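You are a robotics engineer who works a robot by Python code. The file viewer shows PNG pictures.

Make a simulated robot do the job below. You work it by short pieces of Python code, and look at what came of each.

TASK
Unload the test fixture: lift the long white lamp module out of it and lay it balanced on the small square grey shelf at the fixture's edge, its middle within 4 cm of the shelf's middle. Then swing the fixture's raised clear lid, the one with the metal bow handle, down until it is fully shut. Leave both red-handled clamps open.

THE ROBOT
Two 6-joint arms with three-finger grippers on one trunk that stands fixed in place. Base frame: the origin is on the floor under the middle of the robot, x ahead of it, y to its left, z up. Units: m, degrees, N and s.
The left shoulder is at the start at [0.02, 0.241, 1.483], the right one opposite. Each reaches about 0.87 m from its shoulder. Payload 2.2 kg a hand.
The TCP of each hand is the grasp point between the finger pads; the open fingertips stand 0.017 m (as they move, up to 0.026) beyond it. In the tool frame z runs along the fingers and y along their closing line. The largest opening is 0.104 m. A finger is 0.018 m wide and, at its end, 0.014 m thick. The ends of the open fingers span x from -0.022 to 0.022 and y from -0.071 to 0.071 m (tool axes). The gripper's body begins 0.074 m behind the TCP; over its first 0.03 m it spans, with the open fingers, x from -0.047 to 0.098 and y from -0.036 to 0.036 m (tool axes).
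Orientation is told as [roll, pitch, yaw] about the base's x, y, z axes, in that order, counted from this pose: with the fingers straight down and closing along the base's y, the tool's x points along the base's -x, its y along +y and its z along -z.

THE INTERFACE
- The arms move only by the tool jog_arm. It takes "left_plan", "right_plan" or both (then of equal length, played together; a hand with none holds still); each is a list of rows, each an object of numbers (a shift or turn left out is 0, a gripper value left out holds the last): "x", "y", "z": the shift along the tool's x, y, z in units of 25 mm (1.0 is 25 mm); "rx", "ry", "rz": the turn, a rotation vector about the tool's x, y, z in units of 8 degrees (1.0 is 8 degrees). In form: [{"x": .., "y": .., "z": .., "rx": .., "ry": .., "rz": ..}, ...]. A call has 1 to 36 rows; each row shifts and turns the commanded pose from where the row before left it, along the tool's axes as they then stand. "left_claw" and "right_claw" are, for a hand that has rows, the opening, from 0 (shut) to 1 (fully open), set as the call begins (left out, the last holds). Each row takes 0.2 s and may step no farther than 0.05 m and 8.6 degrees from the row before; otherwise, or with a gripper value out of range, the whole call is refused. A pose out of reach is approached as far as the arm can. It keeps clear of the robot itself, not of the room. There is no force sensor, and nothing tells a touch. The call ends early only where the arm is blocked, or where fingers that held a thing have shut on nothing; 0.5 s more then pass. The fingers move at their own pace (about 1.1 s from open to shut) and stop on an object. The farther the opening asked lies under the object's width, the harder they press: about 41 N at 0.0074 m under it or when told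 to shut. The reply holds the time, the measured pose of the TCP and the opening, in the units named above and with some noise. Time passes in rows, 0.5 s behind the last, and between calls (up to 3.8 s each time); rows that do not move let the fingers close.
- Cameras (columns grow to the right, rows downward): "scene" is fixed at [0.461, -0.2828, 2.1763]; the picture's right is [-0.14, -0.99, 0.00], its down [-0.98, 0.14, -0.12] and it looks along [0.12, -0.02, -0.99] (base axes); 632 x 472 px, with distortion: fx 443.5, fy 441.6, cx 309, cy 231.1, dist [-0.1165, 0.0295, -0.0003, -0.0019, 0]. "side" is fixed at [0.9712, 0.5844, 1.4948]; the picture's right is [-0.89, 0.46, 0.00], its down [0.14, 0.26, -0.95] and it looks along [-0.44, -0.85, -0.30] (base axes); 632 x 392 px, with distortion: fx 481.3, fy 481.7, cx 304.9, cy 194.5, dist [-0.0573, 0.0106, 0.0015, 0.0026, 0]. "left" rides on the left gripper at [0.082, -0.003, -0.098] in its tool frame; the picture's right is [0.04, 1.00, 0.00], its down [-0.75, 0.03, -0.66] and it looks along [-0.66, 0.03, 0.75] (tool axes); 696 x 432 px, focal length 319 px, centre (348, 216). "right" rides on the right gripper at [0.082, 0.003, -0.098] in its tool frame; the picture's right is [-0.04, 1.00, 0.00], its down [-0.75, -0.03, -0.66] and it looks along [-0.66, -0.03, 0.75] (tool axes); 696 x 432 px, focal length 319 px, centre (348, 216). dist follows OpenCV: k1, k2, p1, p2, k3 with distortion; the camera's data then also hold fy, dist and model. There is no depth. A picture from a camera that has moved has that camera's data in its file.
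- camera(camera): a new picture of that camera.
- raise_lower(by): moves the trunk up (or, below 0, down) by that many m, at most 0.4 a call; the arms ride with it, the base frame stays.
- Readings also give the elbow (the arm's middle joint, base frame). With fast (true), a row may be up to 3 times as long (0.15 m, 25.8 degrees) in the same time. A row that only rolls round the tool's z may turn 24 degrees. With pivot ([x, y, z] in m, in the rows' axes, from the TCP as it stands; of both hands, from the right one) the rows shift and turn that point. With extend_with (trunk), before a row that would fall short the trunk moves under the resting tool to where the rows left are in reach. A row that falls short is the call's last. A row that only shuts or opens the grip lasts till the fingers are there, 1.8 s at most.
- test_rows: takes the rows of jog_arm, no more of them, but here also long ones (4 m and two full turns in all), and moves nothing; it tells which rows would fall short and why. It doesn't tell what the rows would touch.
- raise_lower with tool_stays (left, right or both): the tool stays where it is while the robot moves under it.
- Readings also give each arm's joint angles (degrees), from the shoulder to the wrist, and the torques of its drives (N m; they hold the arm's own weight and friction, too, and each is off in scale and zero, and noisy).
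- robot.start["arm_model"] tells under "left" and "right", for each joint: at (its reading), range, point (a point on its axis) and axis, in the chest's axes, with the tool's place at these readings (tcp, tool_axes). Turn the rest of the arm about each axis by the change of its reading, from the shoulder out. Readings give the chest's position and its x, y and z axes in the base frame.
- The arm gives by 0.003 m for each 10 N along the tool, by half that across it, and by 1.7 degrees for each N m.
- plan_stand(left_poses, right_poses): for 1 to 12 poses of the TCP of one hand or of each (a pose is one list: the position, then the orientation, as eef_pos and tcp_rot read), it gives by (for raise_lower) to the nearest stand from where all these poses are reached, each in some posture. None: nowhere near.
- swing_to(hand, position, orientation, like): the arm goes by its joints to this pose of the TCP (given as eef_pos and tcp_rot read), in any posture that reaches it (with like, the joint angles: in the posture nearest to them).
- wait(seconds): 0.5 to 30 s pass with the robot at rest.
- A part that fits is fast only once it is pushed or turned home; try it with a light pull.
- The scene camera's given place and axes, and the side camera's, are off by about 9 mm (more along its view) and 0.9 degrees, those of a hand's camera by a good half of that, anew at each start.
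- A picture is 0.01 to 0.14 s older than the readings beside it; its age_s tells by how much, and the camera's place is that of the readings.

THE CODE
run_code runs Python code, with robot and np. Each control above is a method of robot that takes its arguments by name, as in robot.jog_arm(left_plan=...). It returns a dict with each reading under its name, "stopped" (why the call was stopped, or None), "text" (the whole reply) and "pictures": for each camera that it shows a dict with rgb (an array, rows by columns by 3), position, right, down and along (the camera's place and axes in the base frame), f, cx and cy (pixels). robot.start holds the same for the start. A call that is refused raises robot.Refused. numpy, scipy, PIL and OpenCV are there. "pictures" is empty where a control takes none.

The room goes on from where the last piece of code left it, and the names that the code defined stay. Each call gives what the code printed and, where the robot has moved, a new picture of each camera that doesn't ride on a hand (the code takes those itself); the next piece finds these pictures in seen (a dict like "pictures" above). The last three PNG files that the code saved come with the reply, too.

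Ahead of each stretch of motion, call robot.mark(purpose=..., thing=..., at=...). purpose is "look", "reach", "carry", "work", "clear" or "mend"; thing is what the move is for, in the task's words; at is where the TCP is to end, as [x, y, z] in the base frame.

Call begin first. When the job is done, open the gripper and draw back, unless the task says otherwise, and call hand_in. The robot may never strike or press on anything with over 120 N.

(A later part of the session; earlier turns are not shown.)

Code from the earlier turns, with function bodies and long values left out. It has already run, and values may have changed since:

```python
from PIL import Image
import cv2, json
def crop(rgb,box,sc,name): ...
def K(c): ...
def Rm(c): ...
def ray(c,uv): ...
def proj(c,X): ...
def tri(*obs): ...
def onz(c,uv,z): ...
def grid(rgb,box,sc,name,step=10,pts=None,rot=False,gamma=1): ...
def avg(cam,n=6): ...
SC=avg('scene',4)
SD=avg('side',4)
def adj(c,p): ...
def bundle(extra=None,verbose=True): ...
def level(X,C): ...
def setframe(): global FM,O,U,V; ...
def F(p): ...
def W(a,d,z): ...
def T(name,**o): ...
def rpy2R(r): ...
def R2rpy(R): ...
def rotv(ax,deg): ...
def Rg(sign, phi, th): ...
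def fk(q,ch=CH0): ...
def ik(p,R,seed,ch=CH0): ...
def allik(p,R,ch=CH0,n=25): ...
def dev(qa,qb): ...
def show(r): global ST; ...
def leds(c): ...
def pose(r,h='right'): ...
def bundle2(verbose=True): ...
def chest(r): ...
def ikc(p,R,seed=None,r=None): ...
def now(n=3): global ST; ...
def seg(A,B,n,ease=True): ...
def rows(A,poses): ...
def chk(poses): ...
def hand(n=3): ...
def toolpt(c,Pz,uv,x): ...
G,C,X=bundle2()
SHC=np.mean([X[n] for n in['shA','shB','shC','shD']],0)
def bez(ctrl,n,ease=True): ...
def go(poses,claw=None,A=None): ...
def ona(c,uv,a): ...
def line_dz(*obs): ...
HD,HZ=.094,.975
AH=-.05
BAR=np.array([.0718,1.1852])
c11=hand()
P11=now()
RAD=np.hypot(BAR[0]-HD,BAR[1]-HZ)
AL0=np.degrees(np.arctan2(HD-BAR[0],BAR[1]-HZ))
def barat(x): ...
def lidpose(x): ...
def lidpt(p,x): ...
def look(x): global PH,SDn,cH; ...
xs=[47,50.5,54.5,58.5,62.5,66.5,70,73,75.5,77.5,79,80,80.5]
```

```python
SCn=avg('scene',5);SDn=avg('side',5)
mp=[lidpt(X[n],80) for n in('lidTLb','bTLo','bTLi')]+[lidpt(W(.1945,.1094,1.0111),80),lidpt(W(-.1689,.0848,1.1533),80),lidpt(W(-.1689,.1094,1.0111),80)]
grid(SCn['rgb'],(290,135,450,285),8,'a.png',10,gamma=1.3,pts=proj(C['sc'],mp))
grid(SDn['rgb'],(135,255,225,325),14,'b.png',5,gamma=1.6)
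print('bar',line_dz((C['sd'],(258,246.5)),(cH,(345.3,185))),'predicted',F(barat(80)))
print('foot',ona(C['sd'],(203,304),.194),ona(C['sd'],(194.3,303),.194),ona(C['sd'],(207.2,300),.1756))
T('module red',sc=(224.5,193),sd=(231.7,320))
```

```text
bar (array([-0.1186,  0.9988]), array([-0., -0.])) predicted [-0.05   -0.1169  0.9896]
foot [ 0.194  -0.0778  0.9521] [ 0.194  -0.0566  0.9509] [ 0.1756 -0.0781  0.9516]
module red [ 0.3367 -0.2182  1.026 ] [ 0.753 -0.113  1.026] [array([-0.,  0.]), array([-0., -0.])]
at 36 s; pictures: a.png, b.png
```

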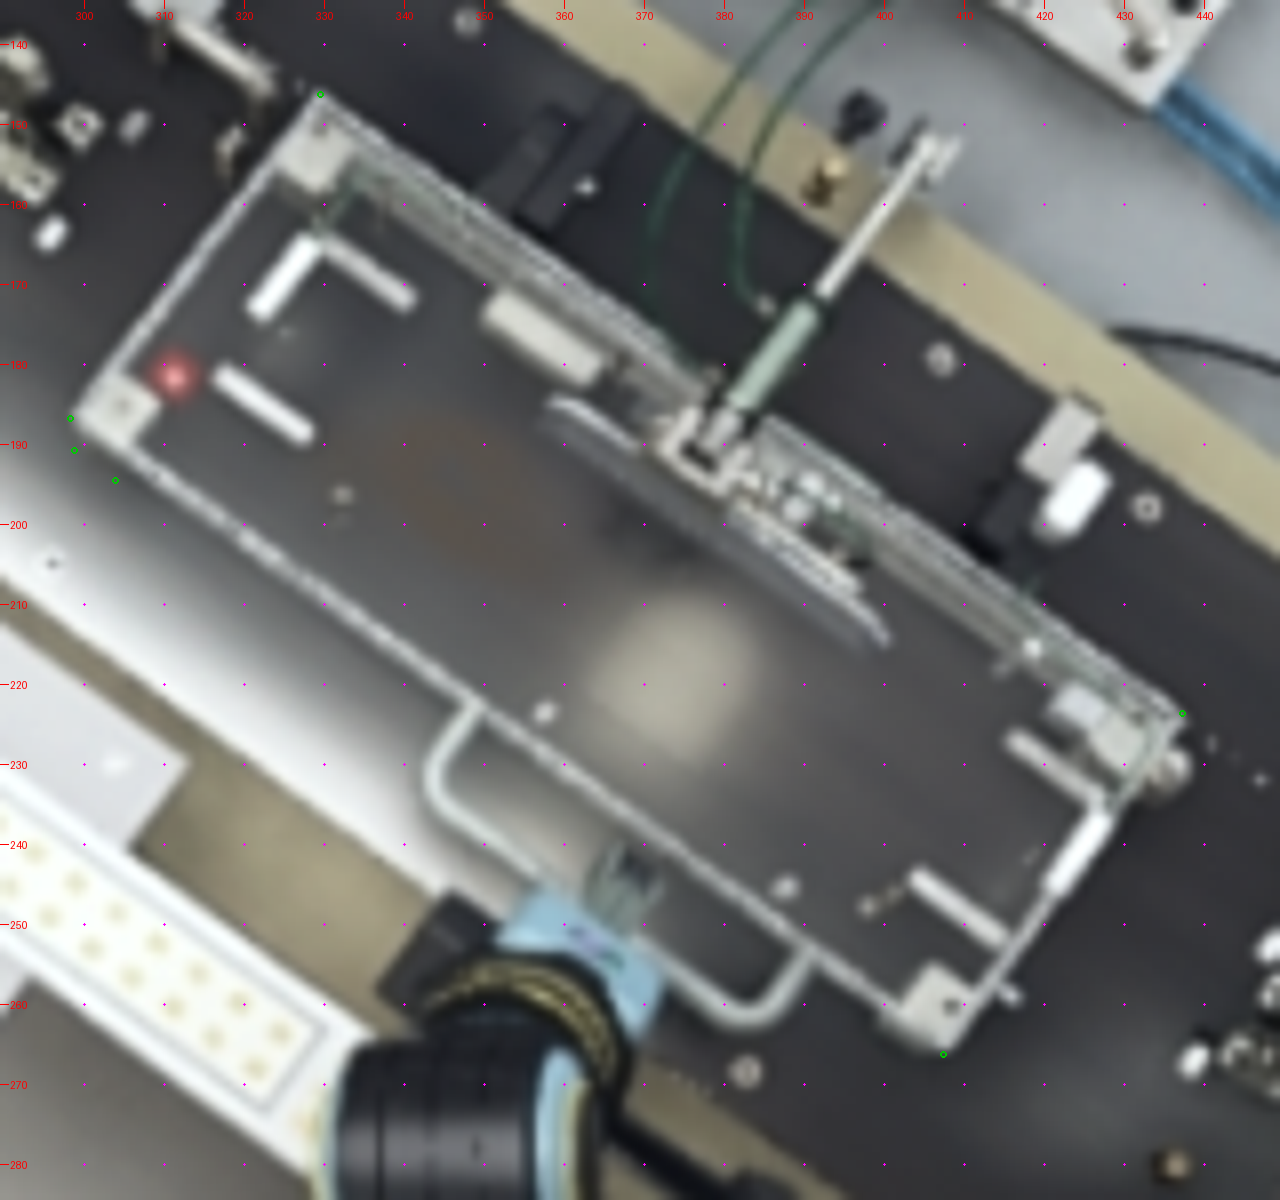

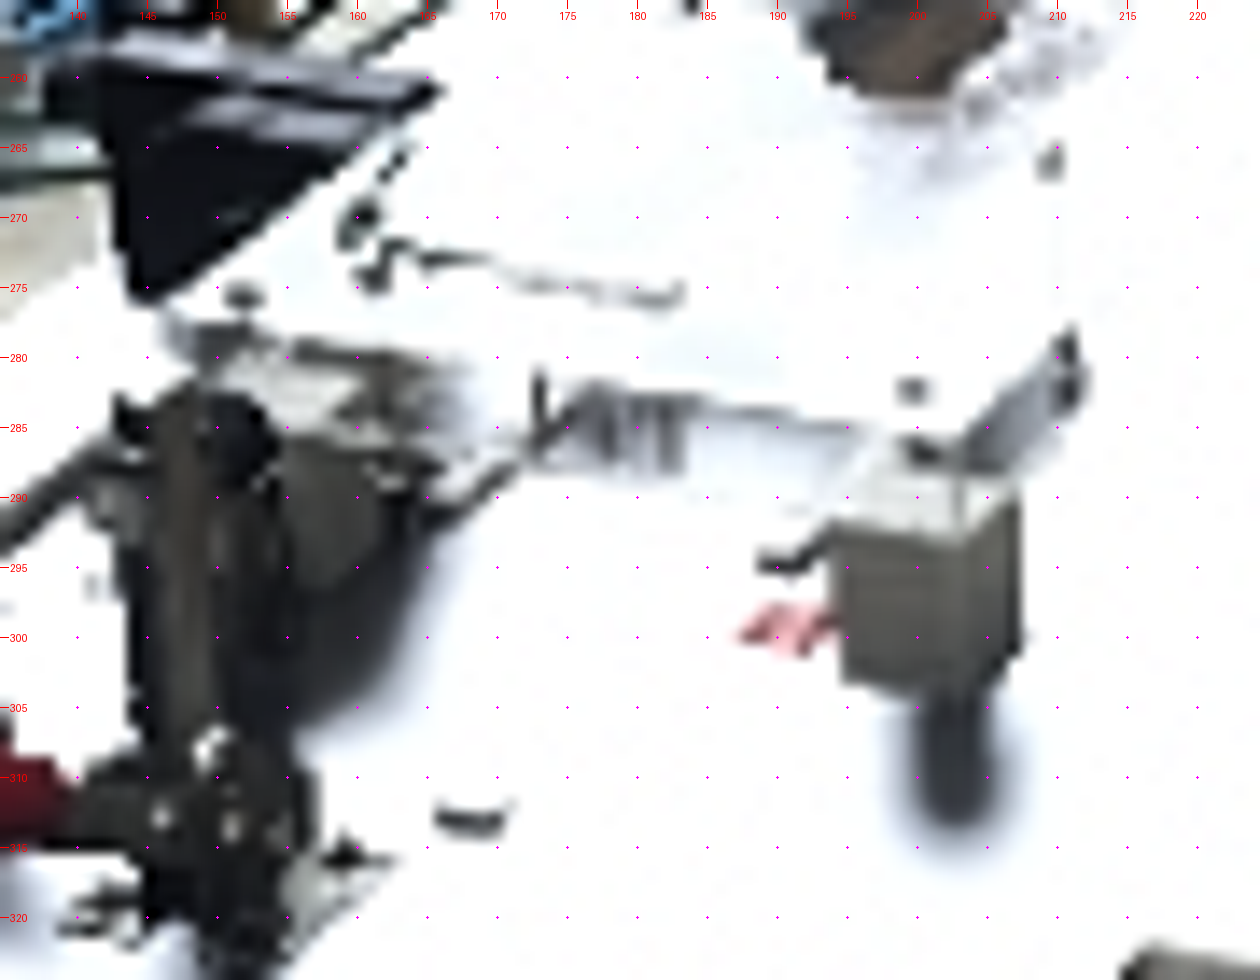

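```python
b=T('screw back',sc=(329.3,150),sd=(151.7,275.7));f_=T('screw front',sc=(304.6,185.2),sd=(199.6,282.3))
print('tilt',np.degrees(np.arctan2(f_[2]-b[2],(b-f_)@V)))
print(ona(C['sd'],(151.7,275.7),.1855),ona(C['sd'],(199.6,282.3),.1855))
print('top edge',[ona(C['sd'],uv,.1945) for uv in [(150,277.6),(160,279),(178,282.1),(190,283.8),(202,285.9)]])
print('bar',line_dz((C['sd'],(258,246.5)),(C['sc'],(351,239.3)),(C['sc'],(375,256.8))))
print('bar',line_dz((cH,(345.3,185)),(C['sc'],(351,239.3)),(C['sc'],(375,256.8))))
# lid's front edge in the hand picture against the model
for x in (78,79,80,81):
    e=[lidpt(W(a,.0848,1.1533),x) for a in(-.1,-.06)];pp=proj(cH,e)
    print(x,'top edge u at v=100',np.polyval(np.polyfit(pp[:,1],pp[:,0],1),100).round(1),'bar',proj(cH,barat(x)).round(1),'side',proj(C['sd'],barat(x)).round(1))
grid(cH['rgb'],(200,0,420,300),5,'a.png',10,gamma=1.2)
```

```text
screw back [0.188  0.0505 0.9979] [ 0.839 -0.408  0.998] [array([-0.1,  0.4]), array([-0.6, -0.1])]
screw front [ 0.1837 -0.0688  0.9975] [ 0.751 -0.327  0.997] [array([ 0. , -0.2]), array([0.3, 0. ])]
tilt -0.19248278906972038
[0.1855 0.0509 0.9963] [ 0.1855 -0.0693  0.9986]
top edge [array([0.1945, 0.0492, 0.9964]), array([0.1945, 0.0235, 0.9969]), array([ 0.1945, -0.0216,  0.9963]), array([ 0.1945, -0.051 ,  0.9968]), array([ 0.1945, -0.0797,  0.9963])]
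bar (array([-0.1138,  0.9935]), array([ 0.,  0., -0.]))
bar (array([-0.1133,  0.9901]), array([ 0.,  0., -0.]))
78 top edge u at v=100 252.1 bar [[343.6 197.3]] side [[261.5 242.6]]
79 top edge u at v=100 259.1 bar [[348.5 192.9]] side [[261.6 244. ]]
80 top edge u at v=100 265.8 bar [[353.1 188.5]] side [[261.8 245.3]]
81 top edge u at v=100 272.1 bar [[357.4 184.2]] side [[261.9 246.7]]
at 36 s; pictures: a.png
```

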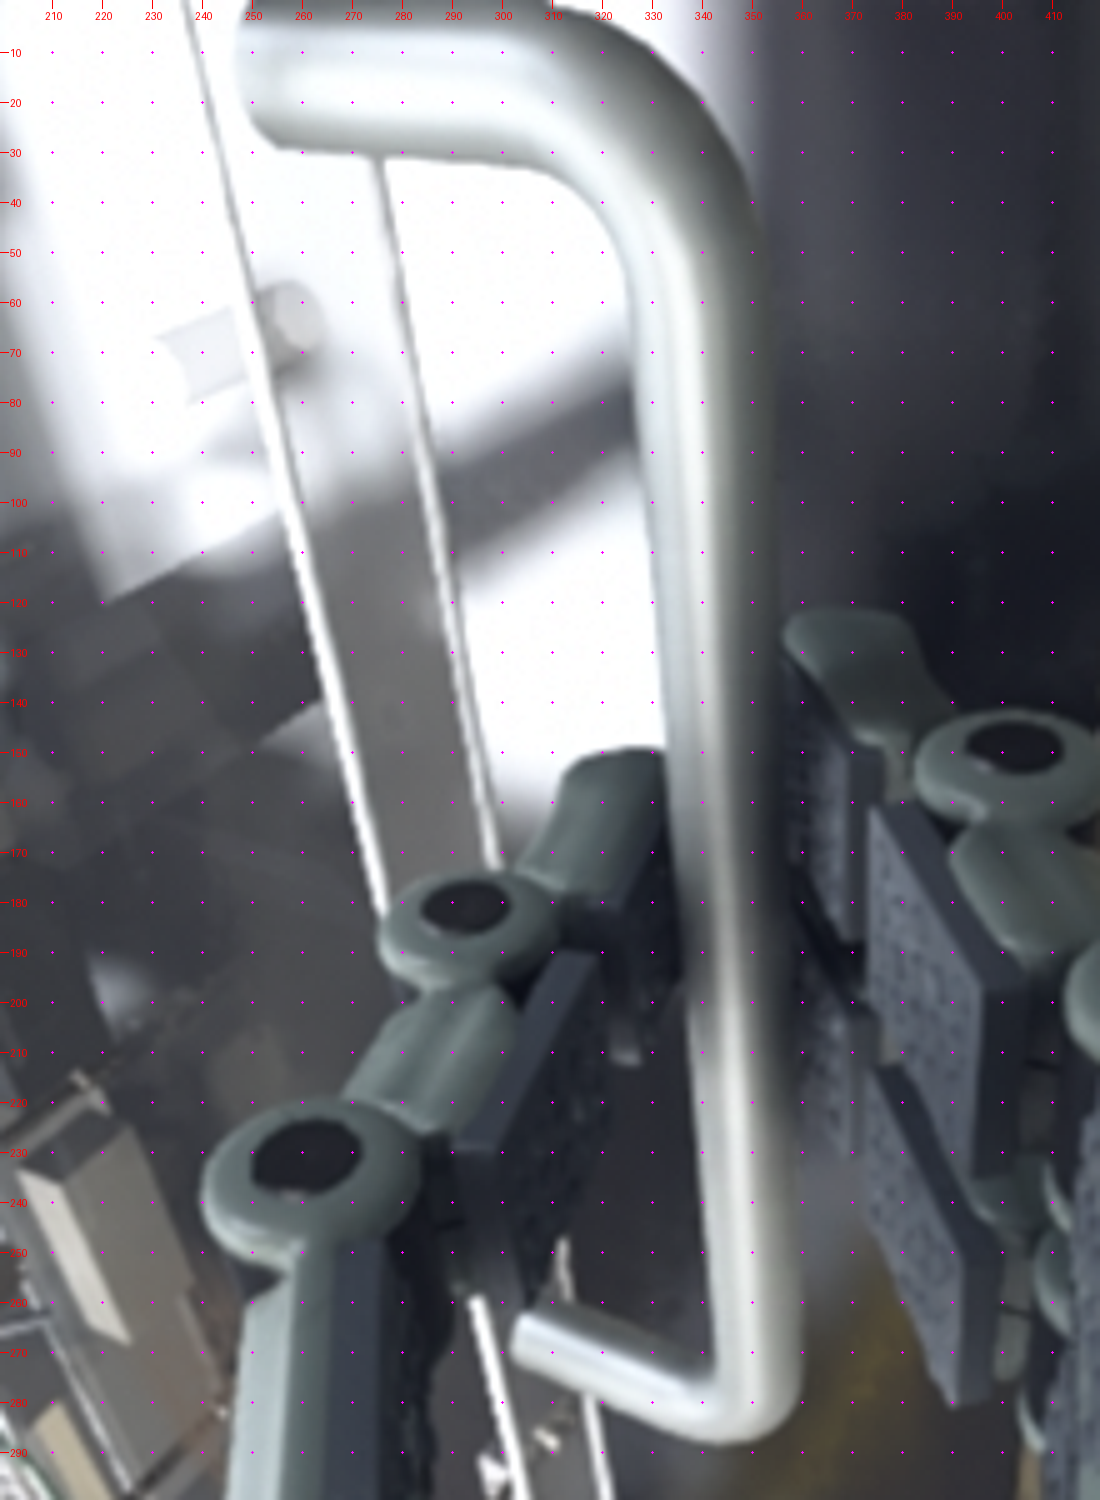

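```python
A=now()
END=(W(-.09,-.21,1.14),Rg(-1,0,38))
chk([END])
robot.mark(purpose='clear',thing="metal bow handle of the fixture's clear lid",at=END[0].round(3).tolist())
r=robot.jog_arm(right_plan=[{},{},{},{'z':-.25,'y':-.08},{'z':-.5},{'z':-.65}],right_claw=.019/.104);show(r)
assert r['stopped'] is None
cA=hand();A=now()
r=go(seg(A,END,7),claw=1.)
r=robot.wait(seconds=.5);show(r)
SCn=avg('scene',5);SDn=avg('side',5);cB=hand()
grid(SCn['rgb'],(190,110,490,310),5,'a.png',10,gamma=1.5)
grid(SDn['rgb'],(115,190,325,360),7,'b.png',10,gamma=1.5)
Image.fromarray(np.vstack([cA['rgb'],cB['rgb']])).resize((1044,1296)).save('c.png')
```

```text
[-0.09 -0.21  1.14] [  19.   29.    0.  125.    3. -115.  -45.] 0.0136
t 37.7 stopped None pos [0.5382, -0.4452, 1.0286] F [-0.0501 -0.1369  1.0286] rot [-29.3, 0.3, 44.9] grip 0.0197
 q [23.7, 22.7, 0.0, 96.9, 2.3, -98.5, -49.1] tq [16.08, 6.99, 0.5, 6.09, -0.47, 0.48, 0.07] chest [0.0025, 0.0001, 1.3621] [1.0, 0.0, -0.0099]
t 39.7 stopped None pos [0.4577, -0.4241, 1.1384] F [-0.0918 -0.2089  1.1384] rot [-37.9, -0.1, 45.7] grip 0.1038
 q [19.1, 29.9, 0.0, 125.1, 4.6, -115.4, -45.1] tq [13.03, 6.88, 0.33, 3.93, -0.72, 0.55, 0.04] chest [0.0025, 0.0002, 1.3621] [1.0, 0.0, -0.0099]
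t 40.2 stopped None pos [0.4578, -0.4242, 1.1384] F [-0.0918 -0.2087  1.1384] rot [-37.9, -0.1, 45.7] grip 0.1038
 q [19.2, 29.8, 0.0, 125.1, 4.6, -115.4, -45.1] tq [12.53, 6.92, 0.57, 3.96, -0.65, 0.6, 0.05] chest [0.0025, 0.0001, 1.3621] [1.0, 0.0, -0.0099]
at 40 s; pictures: scene, side, a.png, b.png, c.png
```

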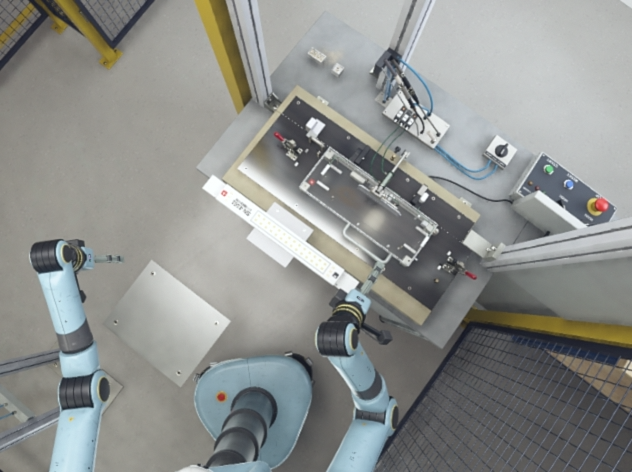

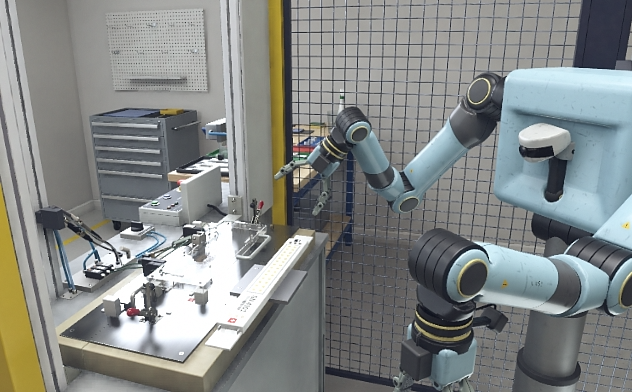

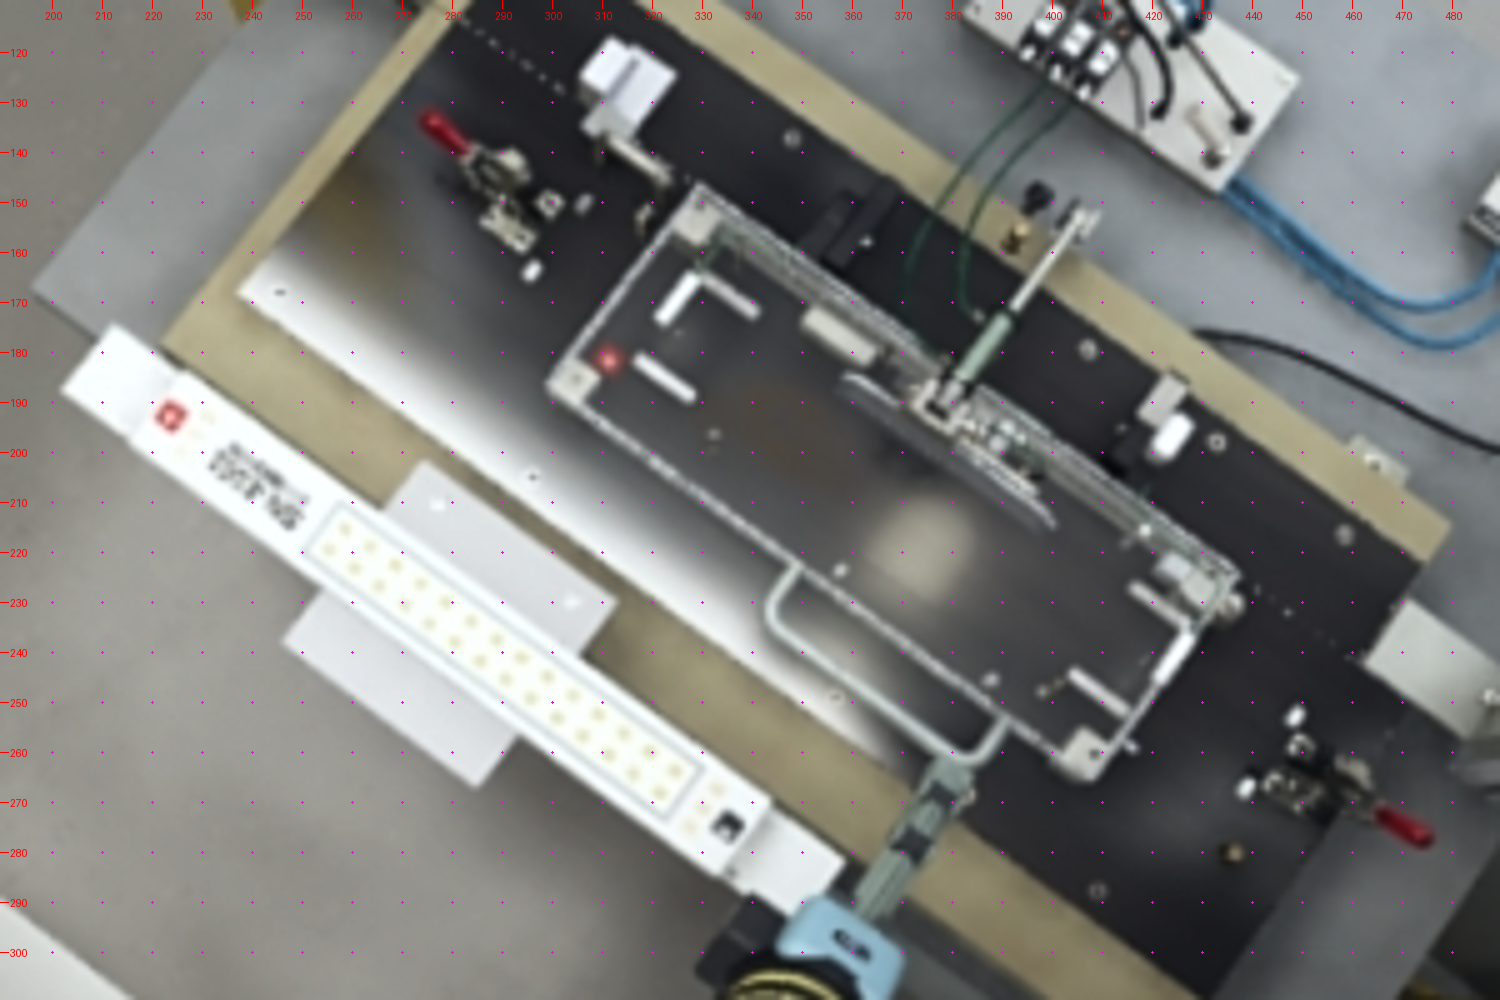

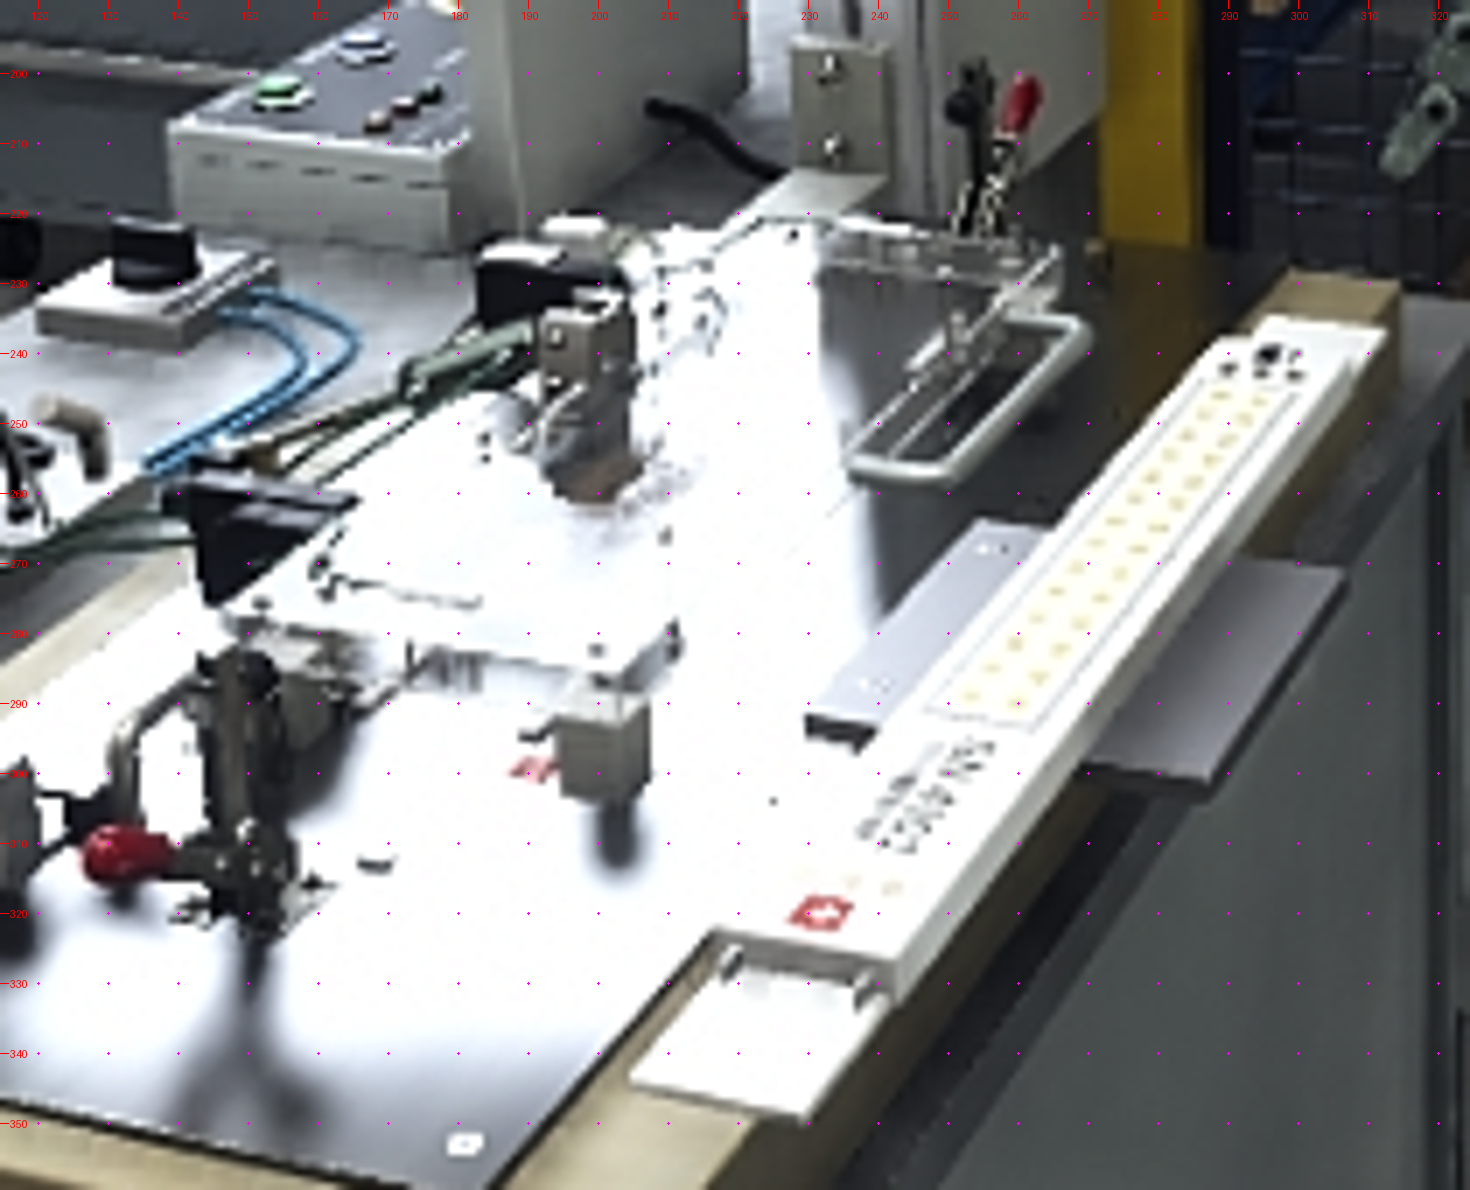

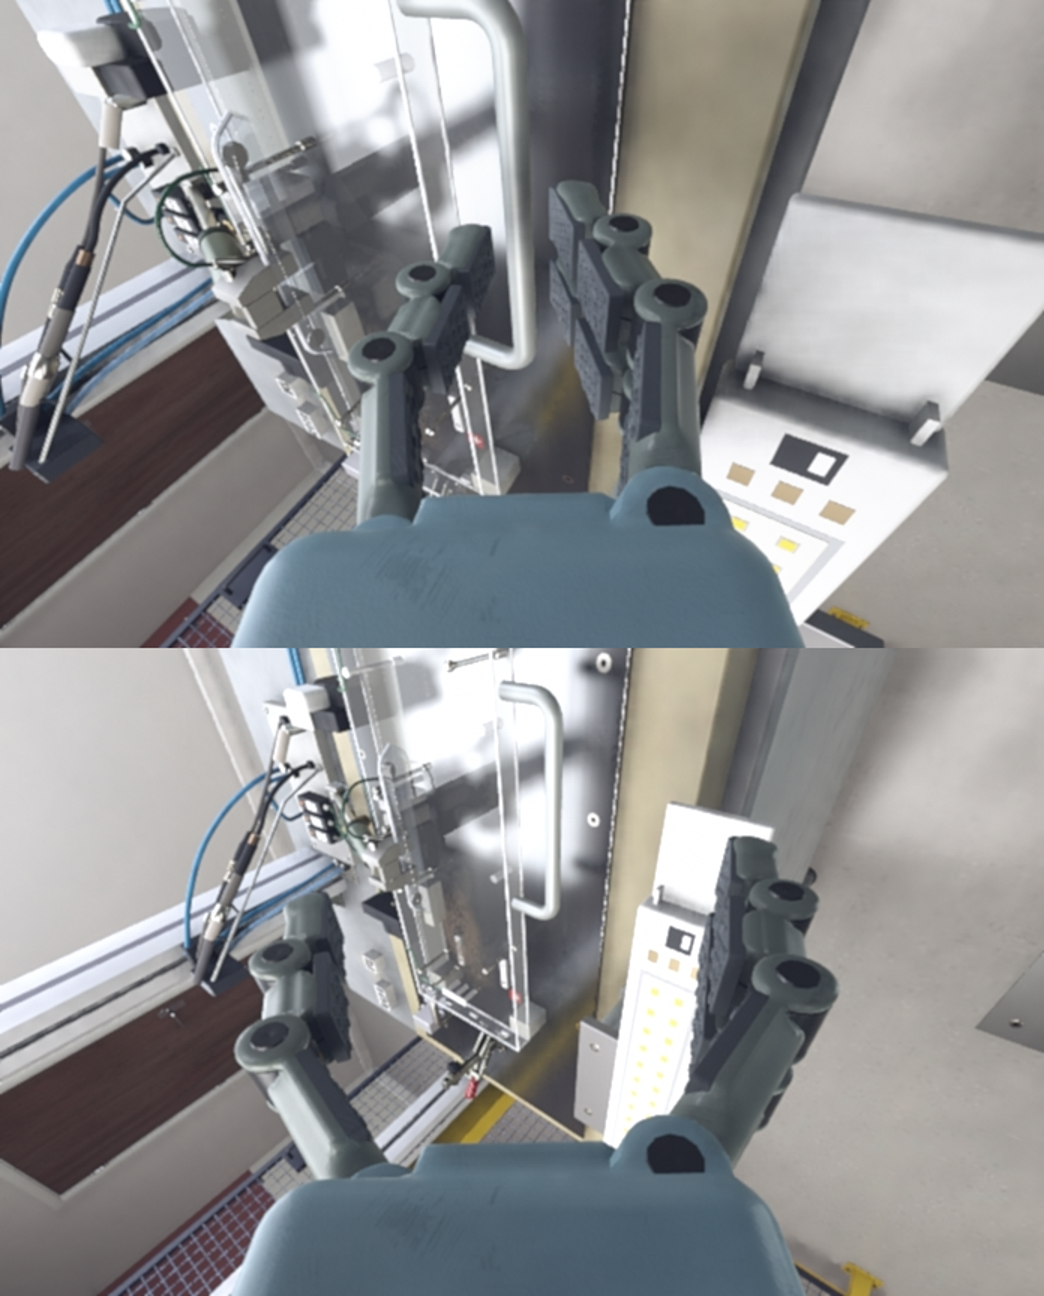

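```python
m1=T('red',sc=(223.6,192.7),sd=(231.7,320));m2=T('black',sc=(335.2,274.8),sd=(295.6,240.2))
print('module middle - shelf middle',((m1+m2)/2-SHC).round(4))
print('bar',line_dz((C['sd'],(258,246.8)),(C['sc'],(362,247.5)),(cA,(347,150)),(cB,(369.5,100))))
print('foot',ona(C['sd'],(203,304.3),.194))
for nm,b in dict(left=(270,128,300,160),right=(442,255,480,282)).items():
    a0=cv2.cvtColor(SC['rgb'][b[1]:b[3],b[0]:b[2]],cv2.COLOR_RGB2GRAY).astype(float);a1=cv2.cvtColor(SCn['rgb'][b[1]:b[3],b[0]:b[2]],cv2.COLOR_RGB2GRAY).astype(float)
    print(nm,'clamp likeness to start',np.corrcoef(a0.ravel(),a1.ravel())[0,1].round(4))
```

```text
red [ 0.3387 -0.2191  1.0274] [ 0.754 -0.111  1.027] [array([-0.,  0.]), array([-0.1, -0. ])]
black [-0.0256 -0.2173  1.0259] [ 0.498 -0.371  1.026] [array([ 0.1, -0.3]), array([0.4, 0. ])]
module middle - shelf middle [0.0002 0.0008 0.0169]
bar (array([-0.1145,  0.9918]), array([-0.0011, -0.0005,  0.0014,  0.0002]))
foot [ 0.194  -0.0778  0.9514]
left clamp likeness to start 0.997
right clamp likeness to start 0.7672
at 40 s; pictures: none, as the robot has not moved
```

```python
def cr(c,b,sc): return np.array(Image.fromarray(c['rgb']).crop(b).resize(((b[2]-b[0])*sc,(b[3]-b[1])*sc),Image.BICUBIC))
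b1=(430,240,490,295);b2=(230,185,290,240)
Image.fromarray(np.vstack([np.hstack([cr(SC,b1,10),cr(SCn,b1,10)]),np.hstack([cr(SD,b2,10),cr(SDn,b2,10)])])).save('a.png')
```

```text
at 40 s; pictures: a.png
```

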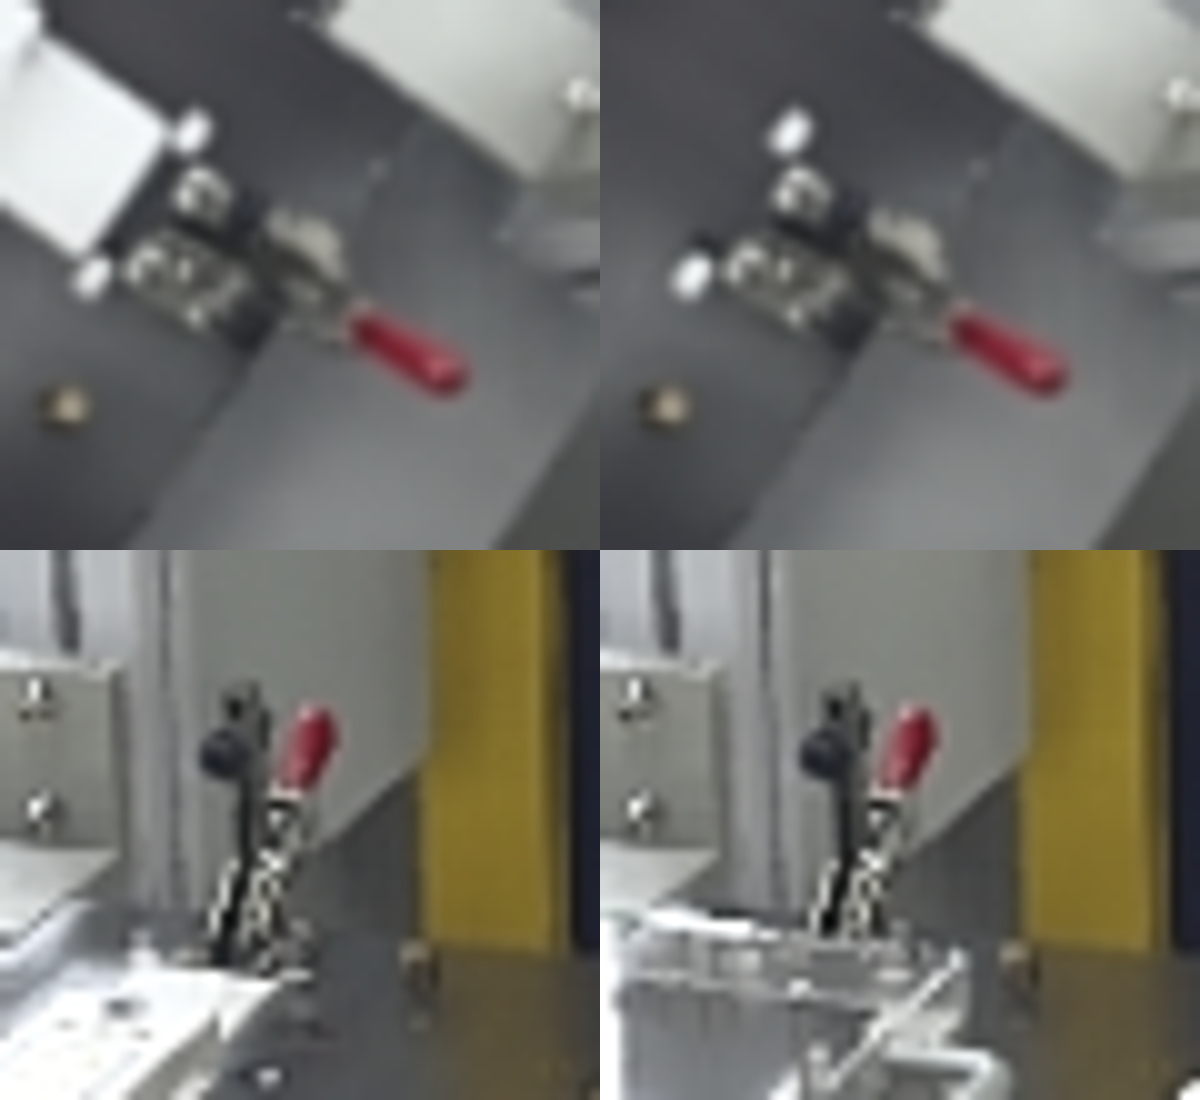

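Request:
hand_in()

```text
Handed in.
```

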